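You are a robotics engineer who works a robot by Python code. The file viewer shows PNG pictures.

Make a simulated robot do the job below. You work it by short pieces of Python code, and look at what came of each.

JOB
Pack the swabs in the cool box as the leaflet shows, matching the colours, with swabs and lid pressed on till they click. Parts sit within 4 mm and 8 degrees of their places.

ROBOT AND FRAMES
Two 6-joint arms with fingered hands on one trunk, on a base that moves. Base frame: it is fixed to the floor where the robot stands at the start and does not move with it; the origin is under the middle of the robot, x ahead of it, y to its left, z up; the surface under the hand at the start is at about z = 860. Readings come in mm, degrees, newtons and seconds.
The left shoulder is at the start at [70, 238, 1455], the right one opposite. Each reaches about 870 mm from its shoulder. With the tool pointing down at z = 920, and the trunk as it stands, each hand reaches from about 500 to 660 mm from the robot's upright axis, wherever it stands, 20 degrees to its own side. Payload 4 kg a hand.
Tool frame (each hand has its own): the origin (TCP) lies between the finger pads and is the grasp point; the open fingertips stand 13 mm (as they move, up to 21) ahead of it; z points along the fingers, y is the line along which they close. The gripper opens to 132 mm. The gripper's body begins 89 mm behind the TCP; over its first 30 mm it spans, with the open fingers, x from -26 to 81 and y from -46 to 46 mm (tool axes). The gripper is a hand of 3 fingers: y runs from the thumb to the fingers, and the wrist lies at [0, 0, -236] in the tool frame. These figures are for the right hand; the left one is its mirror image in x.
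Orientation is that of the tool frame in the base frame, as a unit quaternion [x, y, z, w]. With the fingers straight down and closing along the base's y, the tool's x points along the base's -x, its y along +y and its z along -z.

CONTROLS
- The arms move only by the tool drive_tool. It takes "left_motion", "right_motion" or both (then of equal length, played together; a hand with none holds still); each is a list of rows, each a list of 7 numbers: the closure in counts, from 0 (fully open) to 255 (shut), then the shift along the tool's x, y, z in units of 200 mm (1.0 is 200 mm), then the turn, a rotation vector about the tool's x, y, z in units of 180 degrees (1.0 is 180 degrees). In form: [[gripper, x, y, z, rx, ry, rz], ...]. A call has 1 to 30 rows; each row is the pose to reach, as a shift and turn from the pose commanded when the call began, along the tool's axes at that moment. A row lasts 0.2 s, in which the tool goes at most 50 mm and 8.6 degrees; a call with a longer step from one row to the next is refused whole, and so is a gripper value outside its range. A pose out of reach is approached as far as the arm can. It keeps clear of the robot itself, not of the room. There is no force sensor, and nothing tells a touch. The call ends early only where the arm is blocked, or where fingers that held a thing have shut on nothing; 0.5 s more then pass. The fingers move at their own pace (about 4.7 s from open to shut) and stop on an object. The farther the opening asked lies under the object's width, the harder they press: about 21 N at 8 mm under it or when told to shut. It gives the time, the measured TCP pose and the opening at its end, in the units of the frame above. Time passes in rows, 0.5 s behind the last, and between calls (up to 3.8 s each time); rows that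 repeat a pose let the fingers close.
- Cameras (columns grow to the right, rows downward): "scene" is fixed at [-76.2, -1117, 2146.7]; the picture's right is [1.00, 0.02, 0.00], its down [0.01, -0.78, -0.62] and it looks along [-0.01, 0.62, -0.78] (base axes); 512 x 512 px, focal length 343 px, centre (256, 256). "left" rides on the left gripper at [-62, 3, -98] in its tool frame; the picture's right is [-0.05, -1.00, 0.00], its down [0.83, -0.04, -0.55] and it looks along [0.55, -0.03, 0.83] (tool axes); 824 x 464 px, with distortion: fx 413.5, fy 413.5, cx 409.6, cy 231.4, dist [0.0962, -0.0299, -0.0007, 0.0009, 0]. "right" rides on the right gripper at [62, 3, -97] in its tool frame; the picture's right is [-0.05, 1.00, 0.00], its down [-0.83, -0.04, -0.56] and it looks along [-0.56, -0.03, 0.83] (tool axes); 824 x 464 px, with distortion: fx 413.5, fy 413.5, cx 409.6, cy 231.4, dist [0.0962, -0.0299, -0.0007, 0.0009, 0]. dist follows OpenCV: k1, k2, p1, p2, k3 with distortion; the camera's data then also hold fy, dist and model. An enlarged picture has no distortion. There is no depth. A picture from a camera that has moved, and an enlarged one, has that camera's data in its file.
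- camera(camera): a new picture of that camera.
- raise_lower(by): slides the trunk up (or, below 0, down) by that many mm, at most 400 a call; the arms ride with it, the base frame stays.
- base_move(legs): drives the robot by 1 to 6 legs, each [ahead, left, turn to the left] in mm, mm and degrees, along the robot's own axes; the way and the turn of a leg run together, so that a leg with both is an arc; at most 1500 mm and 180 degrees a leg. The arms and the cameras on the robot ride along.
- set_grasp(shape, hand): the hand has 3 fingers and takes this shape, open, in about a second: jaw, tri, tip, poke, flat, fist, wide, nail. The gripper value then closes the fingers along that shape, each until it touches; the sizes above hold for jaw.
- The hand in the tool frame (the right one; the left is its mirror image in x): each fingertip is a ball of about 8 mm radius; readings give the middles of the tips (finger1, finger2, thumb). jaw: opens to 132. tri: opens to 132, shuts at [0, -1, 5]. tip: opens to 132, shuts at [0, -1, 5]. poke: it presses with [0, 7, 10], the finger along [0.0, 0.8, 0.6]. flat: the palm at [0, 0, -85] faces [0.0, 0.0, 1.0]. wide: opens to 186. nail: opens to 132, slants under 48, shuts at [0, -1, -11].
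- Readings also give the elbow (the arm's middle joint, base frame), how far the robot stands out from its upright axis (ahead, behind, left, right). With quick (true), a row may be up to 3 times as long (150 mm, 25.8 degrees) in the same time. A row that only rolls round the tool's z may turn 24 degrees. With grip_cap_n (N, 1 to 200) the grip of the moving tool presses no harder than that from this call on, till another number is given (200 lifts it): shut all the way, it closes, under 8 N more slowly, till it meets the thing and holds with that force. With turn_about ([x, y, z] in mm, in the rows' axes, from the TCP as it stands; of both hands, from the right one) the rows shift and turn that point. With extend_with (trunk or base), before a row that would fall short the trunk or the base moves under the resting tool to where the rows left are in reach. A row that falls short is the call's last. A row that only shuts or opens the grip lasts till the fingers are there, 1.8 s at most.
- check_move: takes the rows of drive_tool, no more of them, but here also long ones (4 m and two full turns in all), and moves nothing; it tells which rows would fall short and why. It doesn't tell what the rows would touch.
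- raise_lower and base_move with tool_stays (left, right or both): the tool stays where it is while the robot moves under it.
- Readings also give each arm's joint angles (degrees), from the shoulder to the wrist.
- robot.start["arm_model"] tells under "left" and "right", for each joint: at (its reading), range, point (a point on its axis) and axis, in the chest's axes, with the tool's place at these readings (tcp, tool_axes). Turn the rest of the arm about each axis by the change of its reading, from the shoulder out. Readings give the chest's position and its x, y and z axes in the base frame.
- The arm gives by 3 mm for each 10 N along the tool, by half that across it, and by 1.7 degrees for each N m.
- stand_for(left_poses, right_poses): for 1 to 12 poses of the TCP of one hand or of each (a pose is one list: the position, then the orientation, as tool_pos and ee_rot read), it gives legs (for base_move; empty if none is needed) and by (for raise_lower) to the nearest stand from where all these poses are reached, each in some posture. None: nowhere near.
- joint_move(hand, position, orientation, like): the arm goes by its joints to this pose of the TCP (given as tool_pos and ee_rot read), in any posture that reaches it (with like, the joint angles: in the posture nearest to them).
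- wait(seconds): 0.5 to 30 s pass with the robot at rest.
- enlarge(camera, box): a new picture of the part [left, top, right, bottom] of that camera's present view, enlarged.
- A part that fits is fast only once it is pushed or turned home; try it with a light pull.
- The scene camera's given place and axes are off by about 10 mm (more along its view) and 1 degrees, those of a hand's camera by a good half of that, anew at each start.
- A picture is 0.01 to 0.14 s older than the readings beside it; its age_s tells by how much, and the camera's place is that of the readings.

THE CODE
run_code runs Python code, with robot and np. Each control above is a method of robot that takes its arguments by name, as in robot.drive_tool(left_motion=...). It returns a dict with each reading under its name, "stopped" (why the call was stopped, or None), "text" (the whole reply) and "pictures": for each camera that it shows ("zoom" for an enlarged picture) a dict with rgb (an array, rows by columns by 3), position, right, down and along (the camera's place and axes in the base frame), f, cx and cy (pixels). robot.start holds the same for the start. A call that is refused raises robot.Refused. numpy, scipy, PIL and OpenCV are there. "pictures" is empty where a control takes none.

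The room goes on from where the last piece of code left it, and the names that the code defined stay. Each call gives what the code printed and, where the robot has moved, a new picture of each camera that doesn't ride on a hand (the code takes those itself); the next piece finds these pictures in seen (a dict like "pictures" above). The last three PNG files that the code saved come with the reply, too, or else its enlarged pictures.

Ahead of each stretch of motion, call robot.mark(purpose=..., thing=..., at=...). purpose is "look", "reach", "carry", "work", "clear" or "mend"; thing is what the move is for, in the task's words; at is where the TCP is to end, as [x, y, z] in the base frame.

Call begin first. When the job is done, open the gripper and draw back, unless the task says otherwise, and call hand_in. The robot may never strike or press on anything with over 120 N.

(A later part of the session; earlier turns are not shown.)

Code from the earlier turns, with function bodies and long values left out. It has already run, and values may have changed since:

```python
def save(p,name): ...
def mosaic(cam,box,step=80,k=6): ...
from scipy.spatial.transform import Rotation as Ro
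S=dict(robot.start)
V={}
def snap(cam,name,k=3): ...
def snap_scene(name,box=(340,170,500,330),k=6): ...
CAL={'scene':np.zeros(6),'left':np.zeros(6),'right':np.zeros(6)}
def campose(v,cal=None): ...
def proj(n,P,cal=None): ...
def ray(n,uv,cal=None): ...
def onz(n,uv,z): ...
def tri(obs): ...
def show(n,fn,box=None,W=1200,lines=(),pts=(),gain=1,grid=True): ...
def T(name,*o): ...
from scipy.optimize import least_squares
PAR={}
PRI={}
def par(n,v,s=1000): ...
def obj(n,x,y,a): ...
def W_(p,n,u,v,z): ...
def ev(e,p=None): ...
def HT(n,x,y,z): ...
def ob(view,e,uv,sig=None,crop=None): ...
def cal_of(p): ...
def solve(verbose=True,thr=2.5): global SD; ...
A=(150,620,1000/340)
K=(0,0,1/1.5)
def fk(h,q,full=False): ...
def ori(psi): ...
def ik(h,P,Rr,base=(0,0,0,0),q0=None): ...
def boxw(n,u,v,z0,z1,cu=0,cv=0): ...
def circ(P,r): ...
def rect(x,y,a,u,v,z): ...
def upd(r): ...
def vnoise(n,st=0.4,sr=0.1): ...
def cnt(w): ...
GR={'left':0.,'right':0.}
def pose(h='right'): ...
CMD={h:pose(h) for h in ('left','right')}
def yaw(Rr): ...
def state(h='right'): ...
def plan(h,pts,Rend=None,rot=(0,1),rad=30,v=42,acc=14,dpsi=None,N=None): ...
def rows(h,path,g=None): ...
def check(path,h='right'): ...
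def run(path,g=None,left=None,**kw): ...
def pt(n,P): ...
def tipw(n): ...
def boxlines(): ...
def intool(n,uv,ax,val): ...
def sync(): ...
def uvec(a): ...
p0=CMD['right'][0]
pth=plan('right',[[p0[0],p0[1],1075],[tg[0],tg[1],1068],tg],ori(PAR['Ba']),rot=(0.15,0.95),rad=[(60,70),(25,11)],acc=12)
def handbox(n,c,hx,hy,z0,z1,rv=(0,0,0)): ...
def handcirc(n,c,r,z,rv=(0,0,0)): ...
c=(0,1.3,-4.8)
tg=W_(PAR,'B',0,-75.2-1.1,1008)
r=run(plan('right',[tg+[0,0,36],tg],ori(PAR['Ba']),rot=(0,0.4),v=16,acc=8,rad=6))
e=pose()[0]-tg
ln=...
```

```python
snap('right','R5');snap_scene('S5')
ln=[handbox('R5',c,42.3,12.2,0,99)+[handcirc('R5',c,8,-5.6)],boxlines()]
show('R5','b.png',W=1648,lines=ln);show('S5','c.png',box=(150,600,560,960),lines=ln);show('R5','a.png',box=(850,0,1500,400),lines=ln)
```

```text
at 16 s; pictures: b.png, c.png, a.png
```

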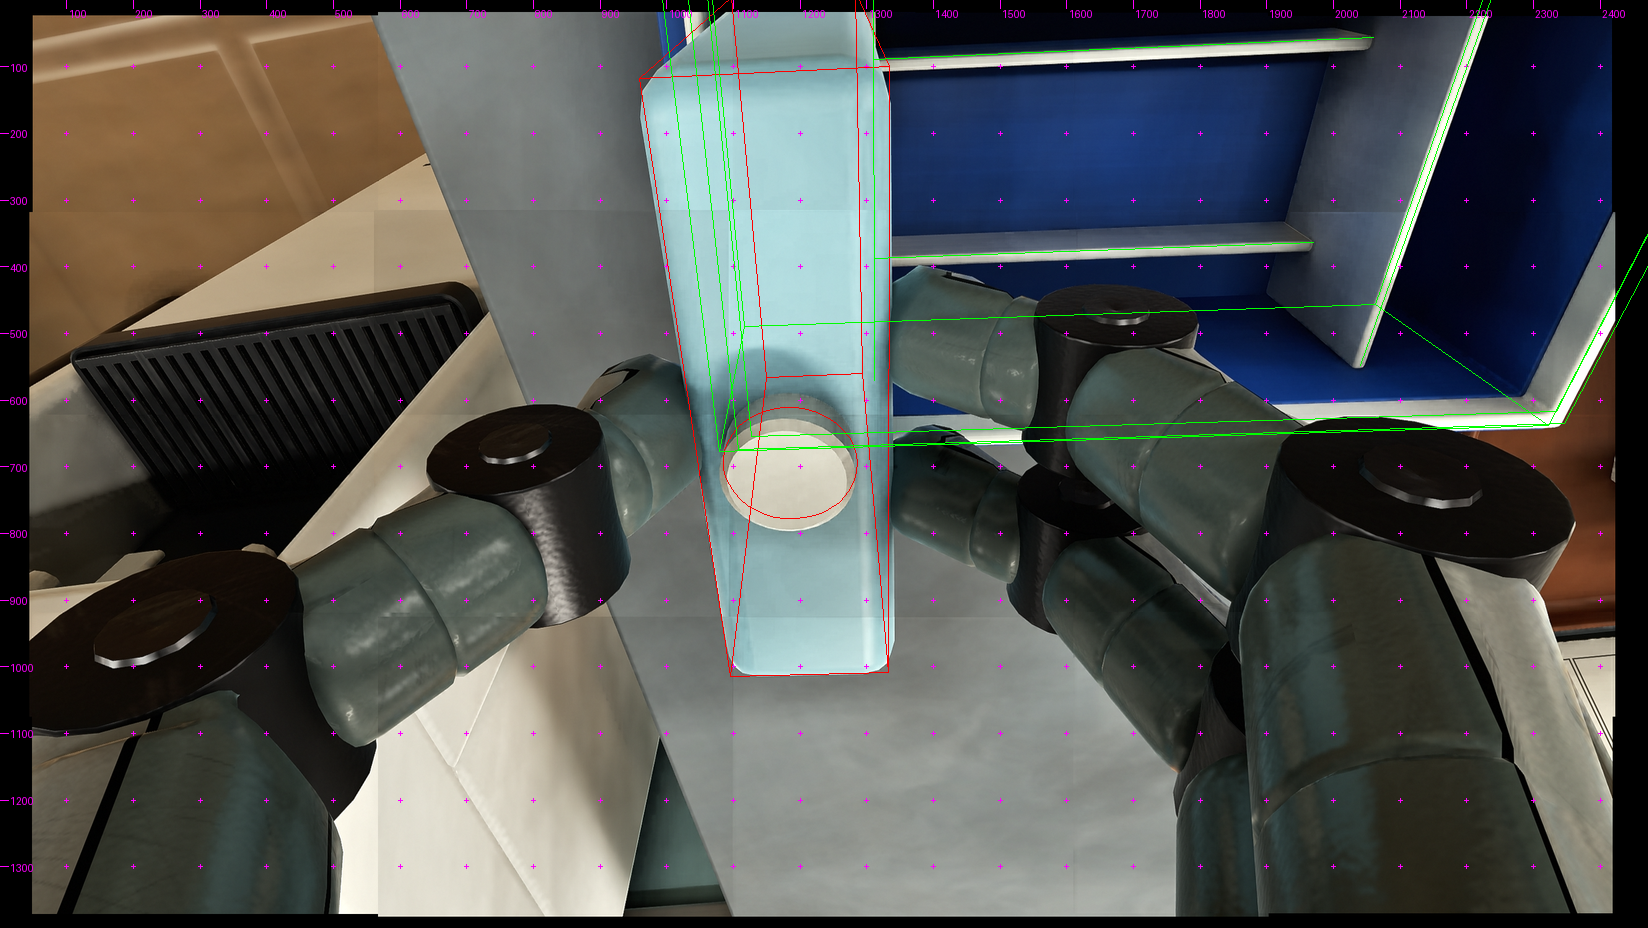

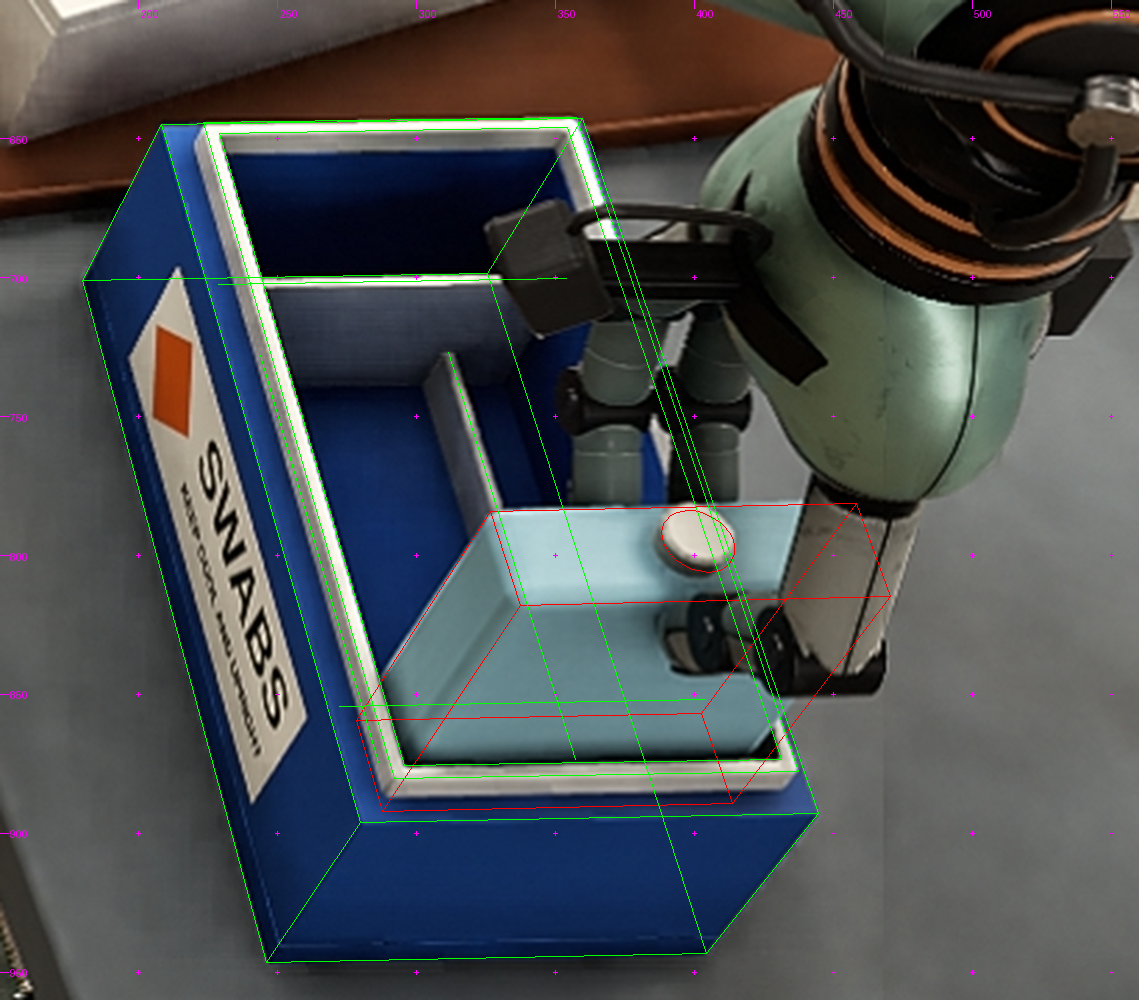

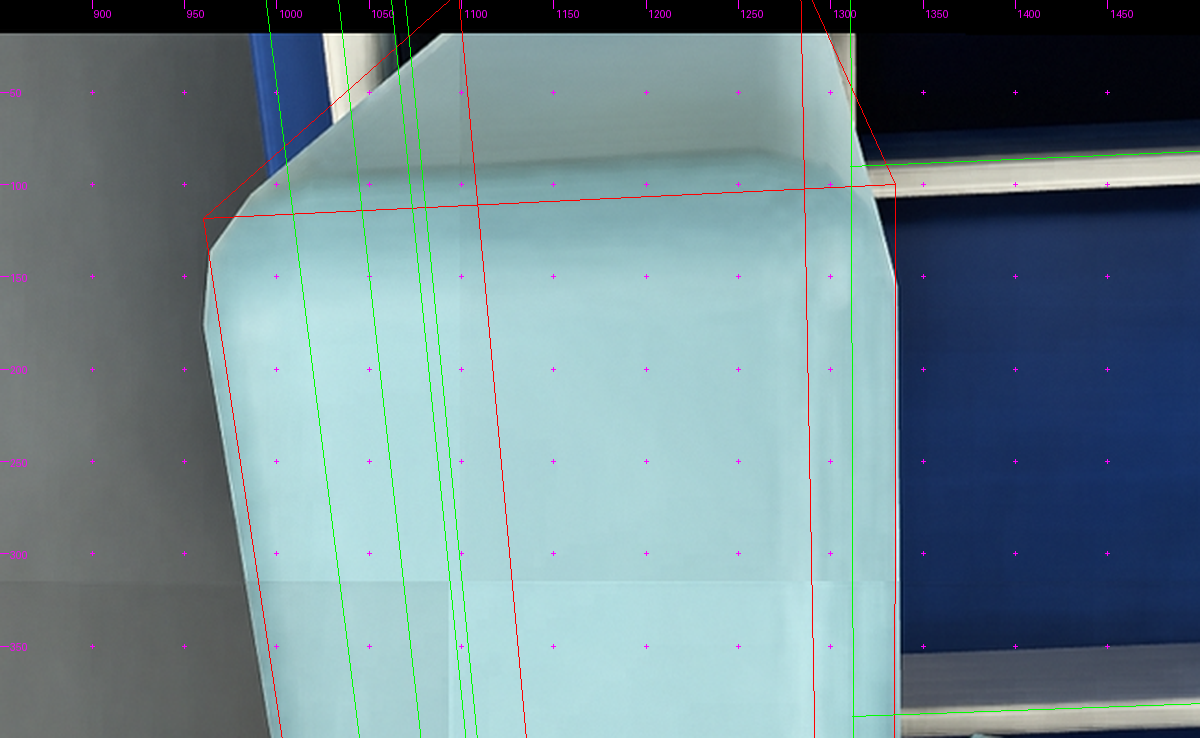

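```python
from scipy.spatial import ConvexHull
from scipy.ndimage import map_coordinates, gaussian_filter1d
def rbox(hx,hy,z0,z1,r):
    d=np.array([[np.cos(a)*np.cos(b),np.sin(a)*np.cos(b),np.sin(b)] for a in np.linspace(0,np.pi/2,5) for b in np.linspace(0,np.pi/2,5)])
    q=np.array([hx-r,hy-r,(z1-z0)/2-r])+r*d
    return np.vstack([q*[a,b,c] for a in(-1,1) for b in(-1,1) for c in(-1,1)])+[0,0,(z0+z1)/2]
def hull_res(n,P,uv):
    E=ConvexHull(proj(n,P)).equations; d=np.asarray(uv)@E[:,:2].T+E[:,2]; i=d.argmax(1); return d.max(1),E[i,:2]
def snapedge(n,uv,nr,w=5):
    im=V[n]['rgb']; out=[]
    for p,d in zip(np.asarray(uv,float),nr):
        t=np.arange(-w-3,w+3.01,.25); tt=np.array([-d[1],d[0]])
        x0,y0=max(0,int(p[0])-w-12),max(0,int(p[1])-w-12); sub=im[y0:y0+2*w+26,x0:x0+2*w+26].astype(float)
        pr=np.mean([[map_coordinates(sub[...,ch],[p[1]-y0-.5+t*d[1]+o*tt[1],p[0]-x0-.5+t*d[0]+o*tt[0]],order=1,mode='nearest') for ch in range(3)] for o in (-2,-1,0,1,2)],0)
        g=np.linalg.norm(gaussian_filter1d(pr,3,axis=1,order=1),axis=0); g[np.abs(t)>w]=0; out.append(p+d*t[g.argmax()])
    return np.array(out)
def cr(pts,crop): return np.array(pts,float)/crop[2]+np.array(crop[:2])
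def toworld(n,x,Pl):
    v=V[n]; return v['tp']+Ro.from_quat(v['tq']).apply(np.array(x[:3])+Ro.from_rotvec(np.radians(x[3:6])).apply(Pl))
def inB(P):
    d=np.asarray(P)-[PAR['Bx'],PAR['By'],0]; return Ro.from_euler('z',-PAR['Ba'],degrees=True).apply(d)
def fit_hand(n,shape,data,x0,sig,snapw=None):
    x0=np.array(x0,float); sig=np.array(sig,float)
    data=[(v,snapedge(v,uv,hull_res(v,toworld(n,x0,shape(x0)),uv)[1],2 if v[0]=='S' else (snapw or 6))) for v,uv in data]
    def f(x): 
        P=toworld(n,x,shape(x)); return np.concatenate([hull_res(v,P,uv)[0]/(0.8 if v[0]=='S' else 1.2) for v,uv in data]+[(x-x0)/sig])
    r=least_squares(f,x0,loss='soft_l1',f_scale=1.5,diff_step=None,x_scale=1.0)
    sd=np.sqrt(np.diag(np.linalg.pinv(r.jac.T@r.jac)))
    print(n,'x',np.round(r.x,2).tolist(),'sd',np.round(sd,2).tolist(),'\n res',r.fun[:-len(x0)]); return r.x
pack=lambda x:rbox(x[6],x[7],0,99,x[8])
ca=(850,0,1200/650)
d4=np.vstack([cr([(273,190),(340,112),(400,43),(228,250),(221,330),(285,730),(888,203),(840,108),(806,43),(910,290),(911,730)],ca),cr([(728,600),(897,610),(780,671),(860,668)],K)])
s4=cr([(250,355),(180,470),(370,155),(168,590),(300,680),(700,670),(940,555),(600,98),(930,89)],(270,730,1200/230))
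x4=fit_hand('R4',pack,[('R4',d4),('S4',s4)],[0,1.3,-4.8,0,0,0,42.3,12.2,4],[5,5,5,5,5,5,.7,.5,1])
d5=np.vstack([cr([(252,193),(340,120),(435,42),(204,330),(270,730),(875,200),(850,125),(824,45),(898,295),(902,730)],ca),cr([(718,600),(894,610),(780,675),(850,673)],K)])
s5=cr([(440,588),(400,648),(480,528),(765,735),(550,508),(770,503)],(150,600,1000/360))
x5=fit_hand('R5',pack,[('R5',d5),('S5',s5)],[0,1,-6,0,0,0,*x4[6:]],[5,5,5,5,5,5,.1,.1,.1])
for n,x in (('R4',x4),('R5',x5)):
    print(n,inB(toworld(n,x,[[0,0,0],[0,0,99],[x[6],x[7],99],[-x[6],x[7],99],[x[6],-x[7],99],[-x[6],-x[7],99]])))
```

```text
R4 x [0.87, 1.36, -6.02, 0.99, 0.35, -0.6, 42.23, 12.66, 4.09] sd [0.26, 0.06, 0.39, 0.1, 0.14, 0.08, 0.31, 0.1, 0.49] 
 res [ 0.2 -0.2 -0.2  0.1 -0.1 -0.  -0.4 -0.3 -0.3  0.1  0.1  0.2  0.2 -0.1 -0.1  0.9  1.1  0.4  0.7 -0.6  0.1  1.   0.6  0.7]
R5 x [1.16, 1.27, -8.24, -0.84, -0.04, -0.58, 42.22, 12.61, 4.11] sd [0.15, 0.05, 0.24, 0.11, 0.15, 0.08, 0.09, 0.05, 0.1] 
 res [ 0.3 -0.2 -0.2 -0.3 -0.1 -2.3 -0.3 -0.2  0.7  0.3  0.2 -0.  -0.2  0.1  2.   2.4  1.6 -0.1  0.3  0.1]
R4 [[  -1.5  -74.9 1063.5]
 [  -1.5  -77.   964.5]
 [ -43.9  -65.   964.3]
 [  40.6  -63.7  964.2]
 [ -43.5  -90.4  964.8]
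 [  40.9  -89.1  964.8]]
R5 [[  -0.1  -75.4 1023.4]
 [  -0.1  -74.4  924.4]
 [ -42.5  -62.4  924.5]
 [  41.9  -61.2  924.6]
 [ -42.1  -87.6  924.3]
 [  42.3  -86.4  924.3]]
at 16 s; pictures: none, as the robot has not moved
```

```python
p0,Rc=CMD['right']; dv=-2.0*uvec(PAR['Ba']+90); Rn=Ro.from_euler('z',-0.85,degrees=True)*Rc
robot.mark(purpose='mend',thing='ice pack',at=[505,-469,964])
pth=[(p0+[0,0,5],Rc),(p0+[0,0,9]+dv*.4,Rc),(p0+[0,0,9.5]+dv,Rn),(p0+[0,0,8]+dv,Rn),(p0+[0,0,5]+dv,Rn),(p0+[0,0,1]+dv,Rn)]
r=run(pth)
```

```text
right t 17.8 pos [ 505.6 -468.7 1008.1] ypr [0.69, 0.23, 0.12] w 25.1 | cmd [ 505.3 -469.  1009. ] [0.81, 0.0, 0.0] meas-cmd [ 0.3  0.3 -0.9] tips [[12.2, 19.5, 3.7], [-11.7, 19.3, 4.3], [-0.8, -19.1, 3.0]] q [10.6, 55.3, 0.0, 55.9, 54.8, -80.9, -108.5] chest [3.9, 120.5, 1489.3]
at 18 s; pictures: scene
```

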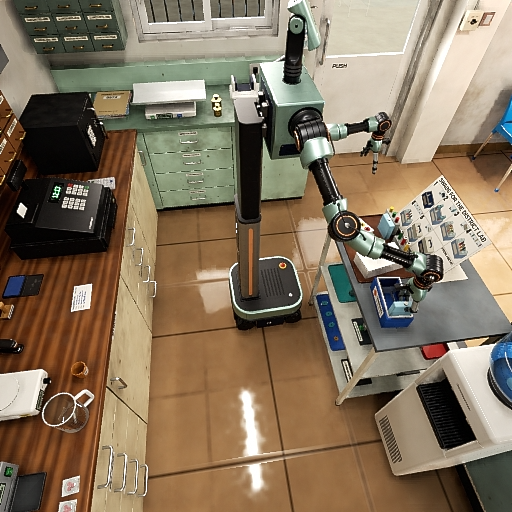

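```python
p0,Rc=CMD['right']
robot.mark(purpose='carry',thing='ice pack',at=[505,-468,964])
r=run(plan('right',[[p0[0],p0[1]+1,964.5]],v=18,acc=8))
if not r['stopped'] and pose()[0][2]<968:
    robot.mark(purpose='clear',thing='ice pack',at=[505,-468,1010])
    r=run([CMD['right']],cnt(35))
    sync(); p0=CMD['right'][0]
    tg=np.array([PAR['Ix'],PAR['Iy'],998])-1.5*uvec(11)
    pth=plan('right',[[p0[0],p0[1],1030],[tg[0],tg[1],1025],tg],ori(-79),rot=(0.08,0.95),rad=[(40,60),(50,22)],v=46)
    check(pth)
    robot.mark(purpose='reach',thing='second ice pack',at=[570,21,963])
    r=run(pth)
    snap('right','R6');snap_scene('S6')
    z0=PAR['zt']+PAR['tray']
    def stuff():
        p=PAR;z0=p['zt']+p['tray']
        return [circ(W_(p,'S',0,k*p['Sp'],z0+p['St']),8) for k in (-1,0,1)]+[circ(W_(p,'T',0,k*p['Tp'],z0+p['Tt']),6) for k in (-1,0,1)]+boxw('T',p['Tu'],p['Tv'],z0,z0+p['Th'])+boxw('S',p['Su'],p['Sv'],z0,z0+p['Sh'])+boxw('E',p['Du'],p['Dv'],z0,z0+p['Dh'])
    ln=[boxw('I',12.6,42.2,z0,z0+99)+[circ(W_(PAR,'I',0,0,z0+PAR['Ic']),8)],boxlines()+stuff(),tipw('R6')]
    show('R6','b.png',W=1648,lines=ln);show('S6','c.png',W=960,lines=ln)
```

```text
right t 19.2 pos [ 506.2 -468.1  967.7] ypr [0.69, 0.23, 0.0] w 25.1 | cmd [ 505.3 -468.   964.5] [0.81, 0.0, 0.0] meas-cmd [ 0.9 -0.1  3.2] tips [[12.2, 19.5, 3.7], [-11.7, 19.3, 4.3], [-0.8, -19.1, 3.0]] q [15.6, 49.9, 0.0, 45.9, 49.2, -76.3, -113.9] chest [2.8, 120.6, 1490.0]
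right t 20.5 pos [ 504.4 -467.5  966.4] ypr [0.69, 0.23, 0.0] w 35.5 | cmd [ 505.3 -468.   964.5] [0.81, 0.0, 0.0] meas-cmd [-0.9  0.5  1.9] tips [[11.7, 24.0, 5.3], [-12.0, 24.2, 5.5], [-0.2, -25.7, 3.7]] q [15.7, 49.8, 0.0, 45.7, 49.1, -76.3, -113.9] chest [1.7, 119.9, 1489.0]
17 rows: every row is in reach
right fingertips at the last pose, as now bent (base frame): [[592.0, 38.0, 992.0], [597.0, 14.0, 992.0], [545.0, 17.0, 993.0]]
right t 25.1 pos [571.1  21.5 997.8] ypr [-78.88, 0.0, 0.0] w 34.8 | cmd [570.1  21.5 998. ] [-79.0, 0.0, 0.0] meas-cmd [ 1.  -0.  -0.2] tips [[11.9, 24.9, 4.4], [-12.1, 25.0, 6.5], [-0.2, -25.7, 3.7]] q [23.8, -5.3, 0.0, 76.3, -4.9, -99.9, 0.2] chest [4.1, 121.4, 1488.7]
at 25 s; pictures: scene, b.png, c.png
```

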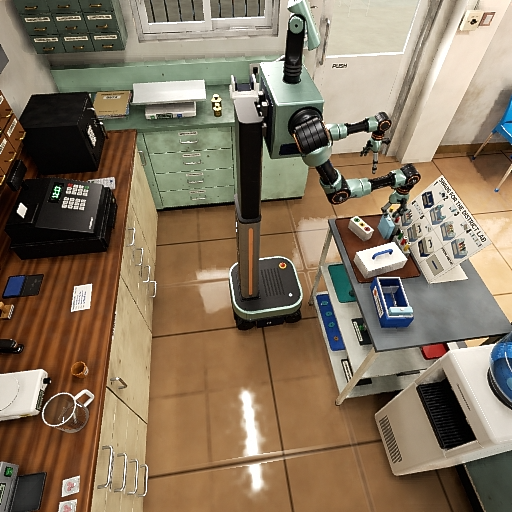

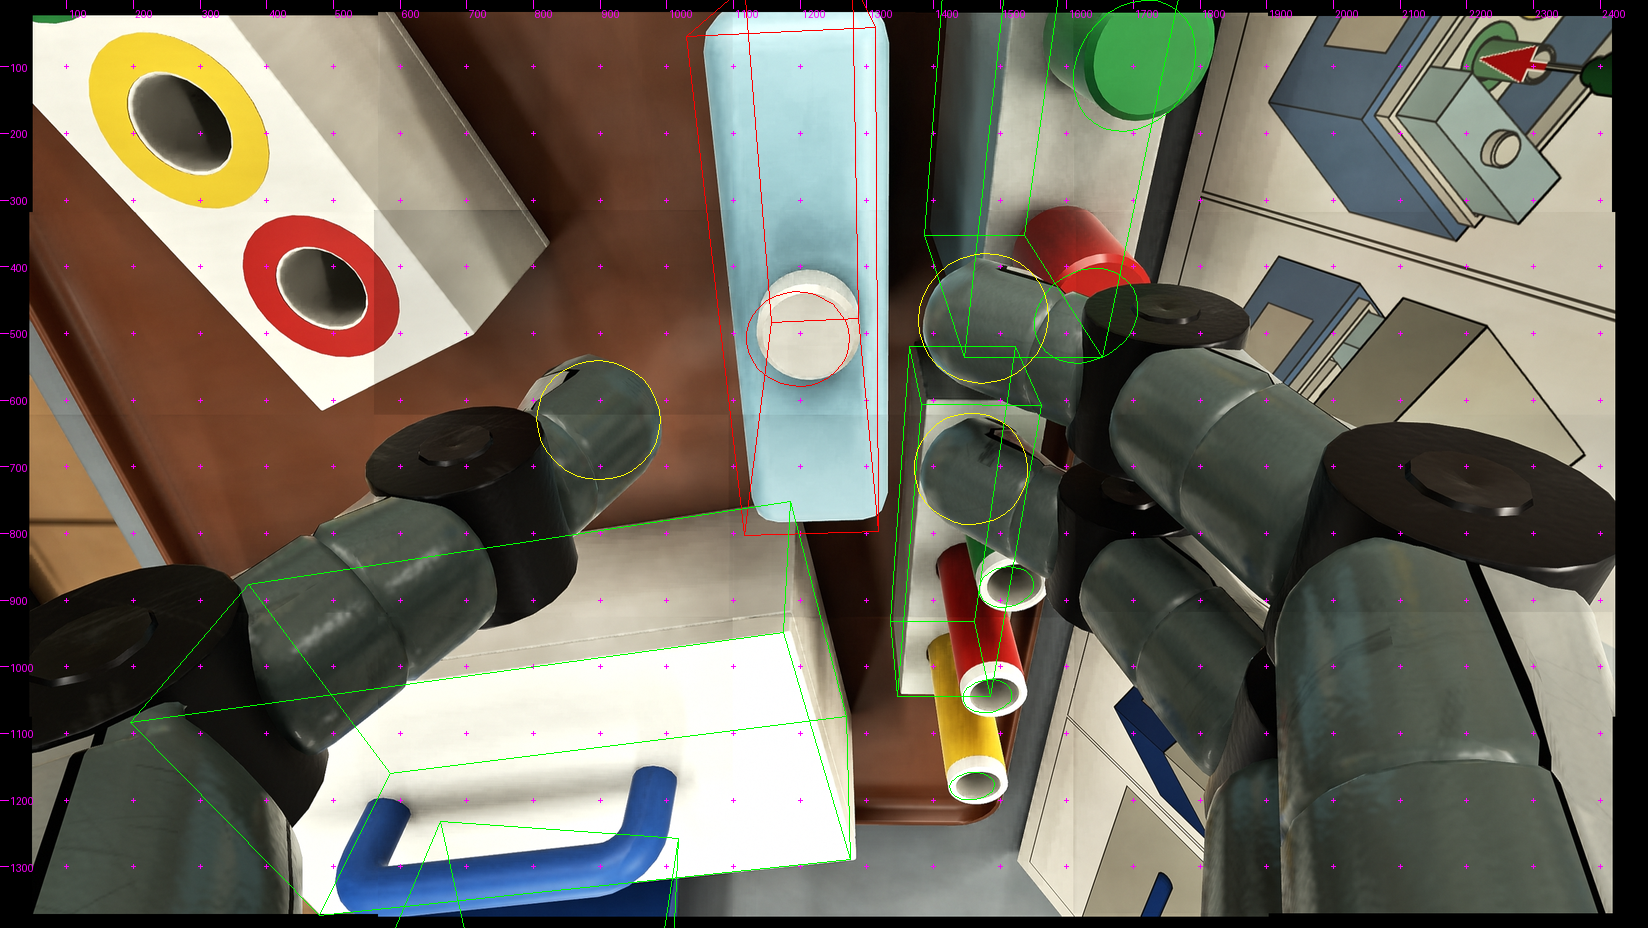

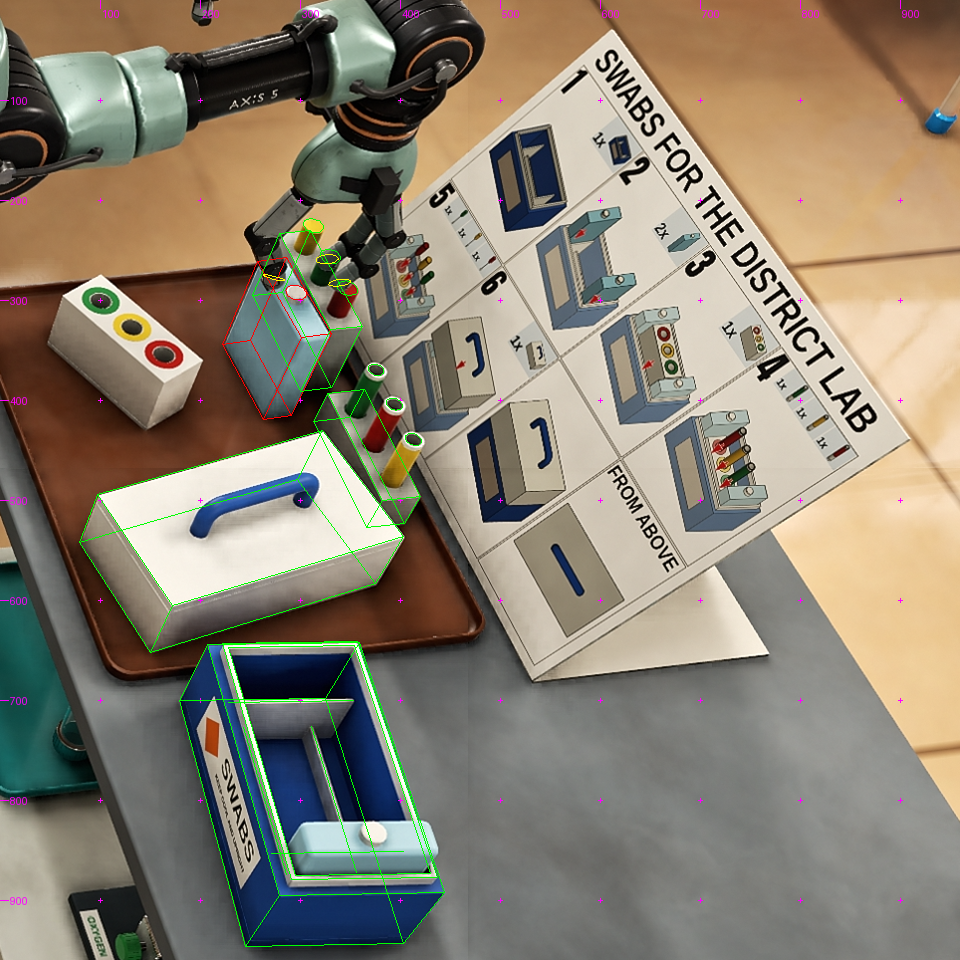

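```python
def vnoise(n,st=0.7,sr=0.2):
    for i in range(6):
        k=f'{n}_{i}'; PAR.setdefault(k,0.); PRI[k]=(0.,st if i<3 else sr)
def fixview(n,d=None):
    v=V[n]; c2=dict(CAL); c2[v['cam']]=CAL[v['cam']]+(np.array([PAR[f'{n}_{i}'] for i in range(6)]) if d is None else d)
    p0,Ra=campose(v); p1,Rb=campose(v,c2); Rf=Rb@Ra.T; f=lambda X:p1+Rf@(X-p0)
    w=dict(v); w.update(pos=f(v['pos']),R=Rf@v['R'],tp=f(v['tp']),tq=(Ro.from_matrix(Rf)*Ro.from_quat(v['tq'])).as_quat()); V[n+'c']=w
    print(n,'corrected tcp',w['tp'],'shift',w['tp']-v['tp'],'ypr',np.round(yaw(Ro.from_quat(w['tq'])),2).tolist()); return n+'c'
for n in ('L0','R0','L1','R1','R2','R4','R6'): vnoise(n)
for e,uv in [("W('K',0,0,zt+tray+Kh)",(181,123.5)),("W('K',0,-Kp,zt+tray+Kh)",(322.5,289)),("W('K',-Ku,-Kv,zt+tray+Kh)",(322,410)),("W('K',Ku,-Kv,zt+tray+Kh)",(474,334)),("W('K',Ku,-Kv,zt+tray)",(551,242)),
 ("W('I',0,0,zt+tray+Ic)",(808.5,334)),("W('S',0,0,zt+tray+St)",(1149,58)),("W('T',0,Tp,zt+tray+Tt)",(1012.5,586)),("W('T',0,0,zt+tray+Tt)",(994.5,695)),("W('T',0,-Tp,zt+tray+Tt)",(977.5,785)),
 ("W('E',Du,-Dv,zt+tray+Dh)",(856,859)),("W('E',Du,Dv,zt+tray+Dh)",(789,632)),("W('T',-Tu,-Tv,zt+tray+Th)",(901,694)),("W('T',-Tu,Tv,zt+tray+Th)",(927,400))]: ob('R6',e,uv,crop=K)
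solve(); n=fixview('R6')
z0=PAR['zt']+PAR['tray']
Ri=Ro.from_quat(V[n]['tq']).inv(); c0=Ri.apply(W_(PAR,'I',0,0,z0+99)-V[n]['tp'])
d6=cr([(707,90),(720,220),(735,370),(747,490),(889,70),(889,200),(889,330),(888,470),(785,521),(850,520)],K)
x6=fit_hand(n,pack,[(n,d6)],[*c0,0,0,0,42.2,12.6,4.1],[1,5,2,.3,.3,5,.1,.1,.1])
print(toworld(n,x6,[[0,0,0],[0,0,99]]),yaw(Ro.from_quat(V[n]['tq'])*Ro.from_rotvec(np.radians(x6[3:6]))))
print('red swab in tool',Ri.apply(W_(PAR,'S',0,-PAR['Sp'],z0+PAR['St'])-V[n]['tp']))
ln=[boxw('I',12.6,42.2,z0,z0+99)+[circ(W_(PAR,'I',0,0,z0+PAR['Ic']),8)],boxlines()+stuff(),tipw(n)]
show(n,'b.png',W=1648,lines=ln)
zf=PAR['zt']+PAR['Fl']
show('S6','c.png',box=(230,760,470,960),lines=[boxw('B',42.2,12.6,zf+74,zf+99,0,-75.5)+[circ(W_(PAR,'B',0,-75.5,zf+PAR['Ic']),8)]])
```

```text
rms 0.5555744687736284
  big S0 W('S',-Su,-Sv,zt+tray+Sh) [-2.5  0.2]
  big R4 W('B',Ru-Rt,Rv-Rt,zt+Rh) [ 7.1 -1.2]
scene0=6.0±3.6, scene1=1.9±3.2, scene2=-7.1±4.2, scene3=-0.9±0.1, scene4=0.8±0.1, scene5=0.2±0.1, left0=5.9±1.1, left1=-0.6±1.2, left2=4.0±1.2, left3=0.3±0.2, left4=0.4±0.2, left5=0.2±0.2, right0=3.9±0.7, right1=3.8±0.7, right2=9.0±1.1, right3=0.2±0.1, right4=0.0±0.1, right5=-0.5±0.1, zt=862.9±1.1, tray=4.8±0.6, Bx=503.4±0.7, By=-390.8±0.7, Ba=1.7±0.1, Bu=54.7±0.2, Bv=99.3±0.3, Bh=74.2±0.6, Ru=48.2±0.2, Rv=93.2±0.3, Rh=83.9±0.5, Rt=3.3±0.2, Pv=60.5±0.3, Ph=58.7±0.6, Lu=24.5±0.3, Lh=26.1±0.8, Dx=495.5±0.6, Dy=-141.3±0.6, Da=19.3±0.2, Du=99.1±0.3, Dv=54.6±0.2, Dh=60.5±0.3, Kx=452.9±0.8, Ky=26.0±0.8, Ka=34.6±0.2, Ku=21.7±0.2, Kv=57.6±0.2, Kh=58.9±0.3, Kp=35.8±0.2, Sx=611.2±0.7, Sy=66.8±0.8, Sa=8.3±0.2, Su=13.6±0.1, Sv=55.3±0.2, Sh=75.0±0.4, Sp=35.8±0.2, St=100.7±0.4, Tx=631.8±0.6, Ty=-75.7±0.6, Ta=8.2±0.2, Tu=15.5±0.2, Tv=55.5±0.2, Th=35.1±0.4, Tp=35.8±0.2, Tt=83.2±0.4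, Ix=572.0±0.7, Iy=22.5±0.7, Ia=11.0±1.0, Jx=654.9±0.4, Jy=-175.2±0.6, Ja=7.5±1.0, Ic=104.6±0.4, Ex=505.9±0.6, Ey=-169.0±0.6, Ea=19.3±0.2, Hu=45.0±1000.0, Hh=22.0±1000.0, Fl=10.3±0.9
R6 corrected tcp [570.4  20.8 997.4] shift [-0.7 -0.7 -0.4] ypr [-78.84, -0.06, -0.13]
R6c x [1.96, 2.21, 29.29, -0.0, 0.02, 0.1, 42.19, 12.69, 4.1] sd [0.71, 0.06, 0.91, 0.3, 0.29, 0.1, 0.1, 0.09, 0.1] 
 res [ 0.   0.2  0.1  0.2  0.   0.   0.3  0.2 -0.1  0. ]
[[572.1  23.2 968.1]
 [571.9  23.  869.1]] [-78.9  -0.   -0.1]
red swab in tool [ 1.5 47.1 28.8]
at 25 s; pictures: b.png, c.png
```

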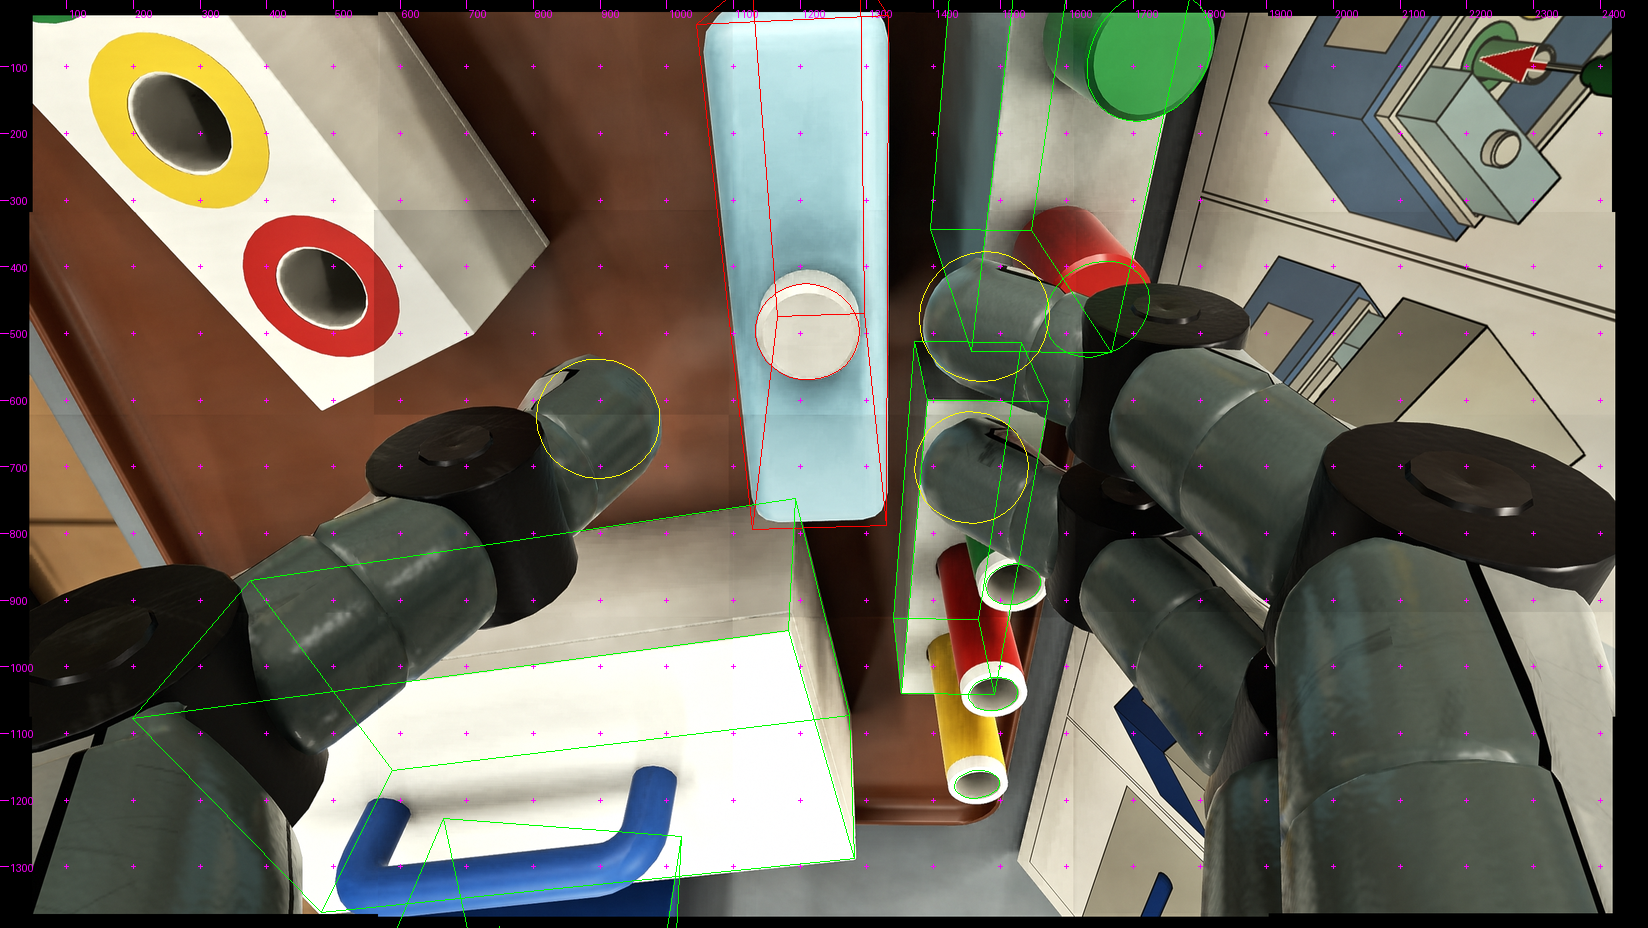

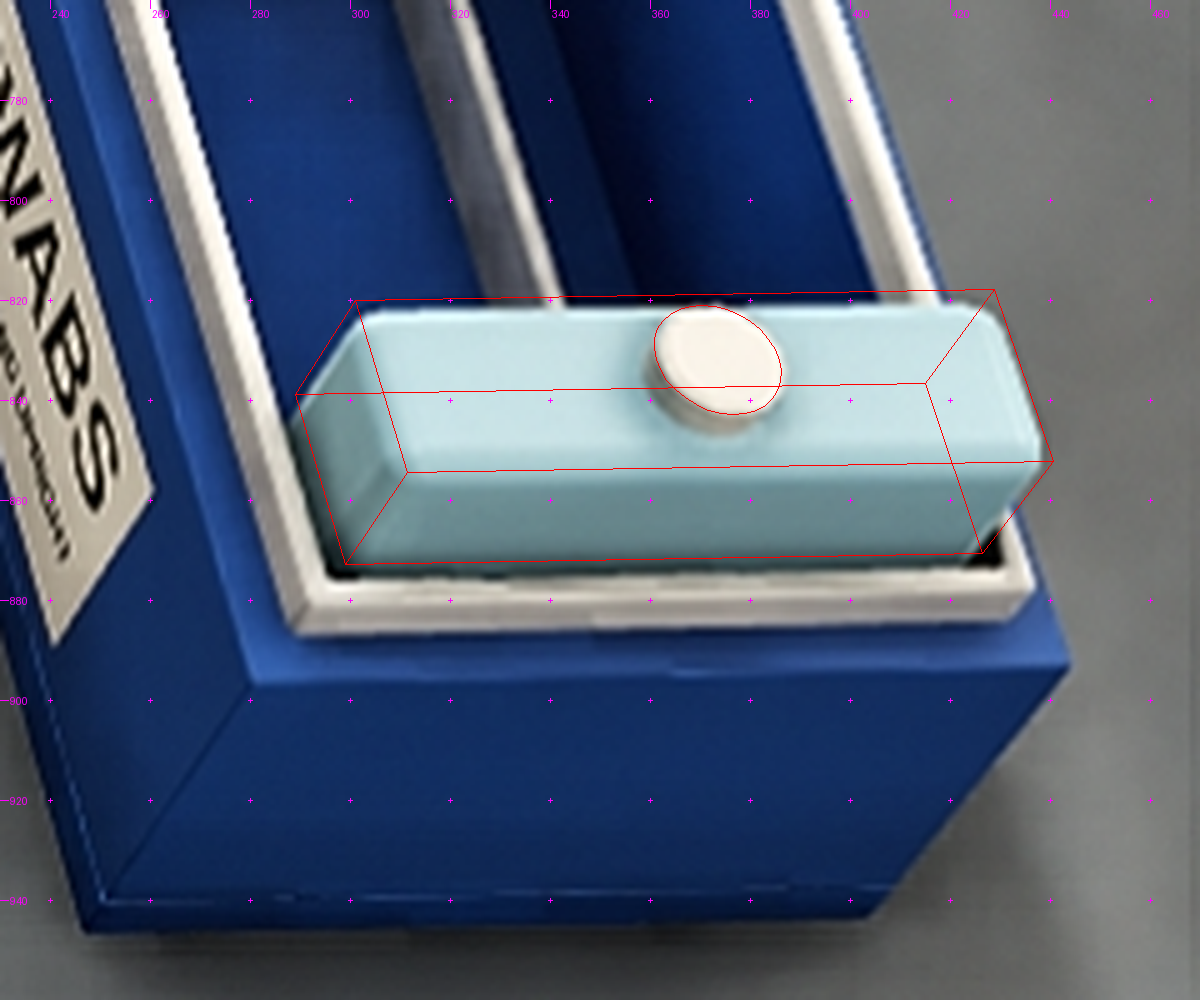

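```python
def syncv(n): CMD['right']=(V[n]['tp'].copy(),Ro.from_quat(V[n]['tq']))
syncv('R6c')
tg=np.array([572.05,22.7,963.0])-1.3*uvec(11)
pth=plan('right',[tg+[0,0,22],tg],ori(-79.4),rot=(0,.5),v=18,acc=9)
r=run(pth+[pth[-1]],[GR['right']]*len(pth)+[cnt(13)])
if 22<S['right_width']<28 and not r['stopped']:
    p0=CMD['right'][0]
    tg=W_(PAR,'B',0.5,75.5-0.3,1056)
    pth=plan('right',[[p0[0],p0[1],1085],[tg[0]+25,tg[1]+75,1082],[tg[0],tg[1],1072],tg],ori(PAR['Ba']-0.6),rot=(0.2,0.95),rad=[(35,60),40,(25,15)],acc=12)
    ck=check(pth)
    if 'every row' in ck['text']:
        robot.mark(purpose='carry',thing='second ice pack',at=[float(tg[0]),float(tg[1]),968])
        r=run(pth)
        snap('right','R7');snap_scene('S7')
        x7=np.array([0.3,1.3,-5.5,0,0,-0.6,42.2,12.6,4.1])
        ln=[handbox('R7',x7[:3],42.2,12.6,0,99,x7[3:6])+[handcirc('R7',x7[:3],8,-5.6)],boxlines()+stuff()]
        show('R7','b.png',W=1648,lines=ln);show('S7','c.png',box=(150,480,520,800),lines=ln);show('R7','a.png',box=(850,0,1500,400))
```

```text
right t 27.3 pos [572.   24.4 961.7] ypr [-79.38, 0.09, -0.07] w 24.5 | cmd [570.8  22.5 963. ] [-79.4, 0.0, 0.0] meas-cmd [ 1.2  1.9 -1.3] tips [[12.3, 19.0, 4.7], [-12.0, 18.7, 4.7], [0.2, -18.9, 3.0]] q [23.9, -5.1, 0.0, 69.7, -4.7, -93.5, 1.2] chest [4.4, 121.5, 1488.7]
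18 rows: right hand would fall short: row 7, 8 (row 7: joint 5 at its end (1 is at the shoulder); short by 21.0 mm and 5.0 degrees; another posture of the arm reaches the last pose; with extend_with the robot looks for a place from which the rows are in reach)
right fingertips at the last pose, as now bent (base frame): [[489.0, -296.0, 1050.0], [513.0, -296.0, 1049.0], [502.0, -334.0, 1051.0]]
at 27 s; pictures: scene
```

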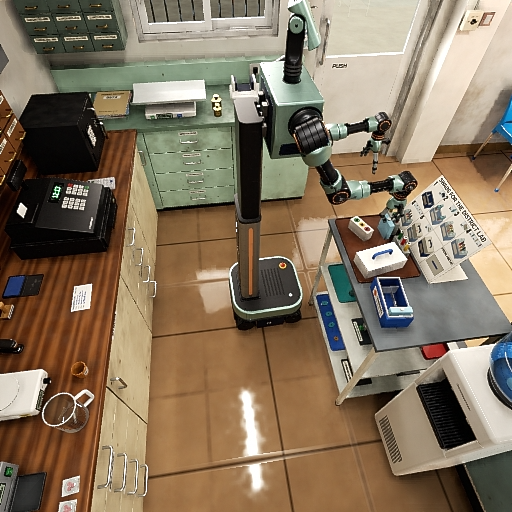

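```python
BASE=(0,122,10.1,34.5)
def margins(path):
    out=[];q=np.array(S['right_joint angles'])
    for p,Rr in path:
        q,mg,e=ik('right',p,Rr,BASE,q); out.append(round(mg if e<.1 else -99,1))
    return [float(o) for o in out]
p0=CMD['right'][0]
pth=plan('right',[[p0[0],p0[1],1076],[600,-170,1076],[tg[0],tg[1],1068],tg],ori(PAR['Ba']-0.6),rot=(0.2,0.95),rad=[(30,60),80,(25,11)],acc=12)
print(margins(pth)); ck=check(pth)
if 'every row' in ck['text']:
    robot.mark(purpose='carry',thing='second ice pack',at=[float(tg[0]),float(tg[1]),968])
    r=run(pth)
    snap('right','R7');snap_scene('S7')
    x7=np.array([0.3,1.3,-5.5,0,0,-0.6,42.2,12.6,4.1])
    ln=[handbox('R7',x7[:3],42.2,12.6,0,99,x7[3:6])+[handcirc('R7',x7[:3],8,-5.6)],boxlines()+stuff()]
    show('R7','b.png',W=1648);show('S7','c.png',box=(150,480,520,800),lines=ln);show('R7','a.png',box=(850,0,1500,400))
```

```text
[18.0, 17.8, 13.1, 6.8, 2.8, 2.3, 2.7, 3.5, 4.4, 5.3, 6.3, 7.6, 9.3, 12.1, 16.1, 20.3, 23.4, 23.9]
18 rows: every row is in reach
right fingertips at the last pose, as now bent (base frame): [[489.0, -296.0, 1050.0], [513.0, -296.0, 1049.0], [502.0, -334.0, 1051.0]]
right t 31.8 pos [ 501.2 -316.1 1054.7] ypr [0.69, -0.12, 0.11] w 24.6 | cmd [ 501.7 -315.6 1056. ] [1.08, 0.0, 0.0] meas-cmd [-0.5 -0.5 -1.3] tips [[12.0, 18.1, 4.1], [-12.6, 18.6, 4.4], [0.2, -18.9, 3.0]] q [-0.3, 55.0, 0.0, 91.8, 55.0, -90.5, -79.2] chest [3.2, 120.0, 1489.2]
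at 32 s; pictures: scene, b.png, c.png, a.png
```

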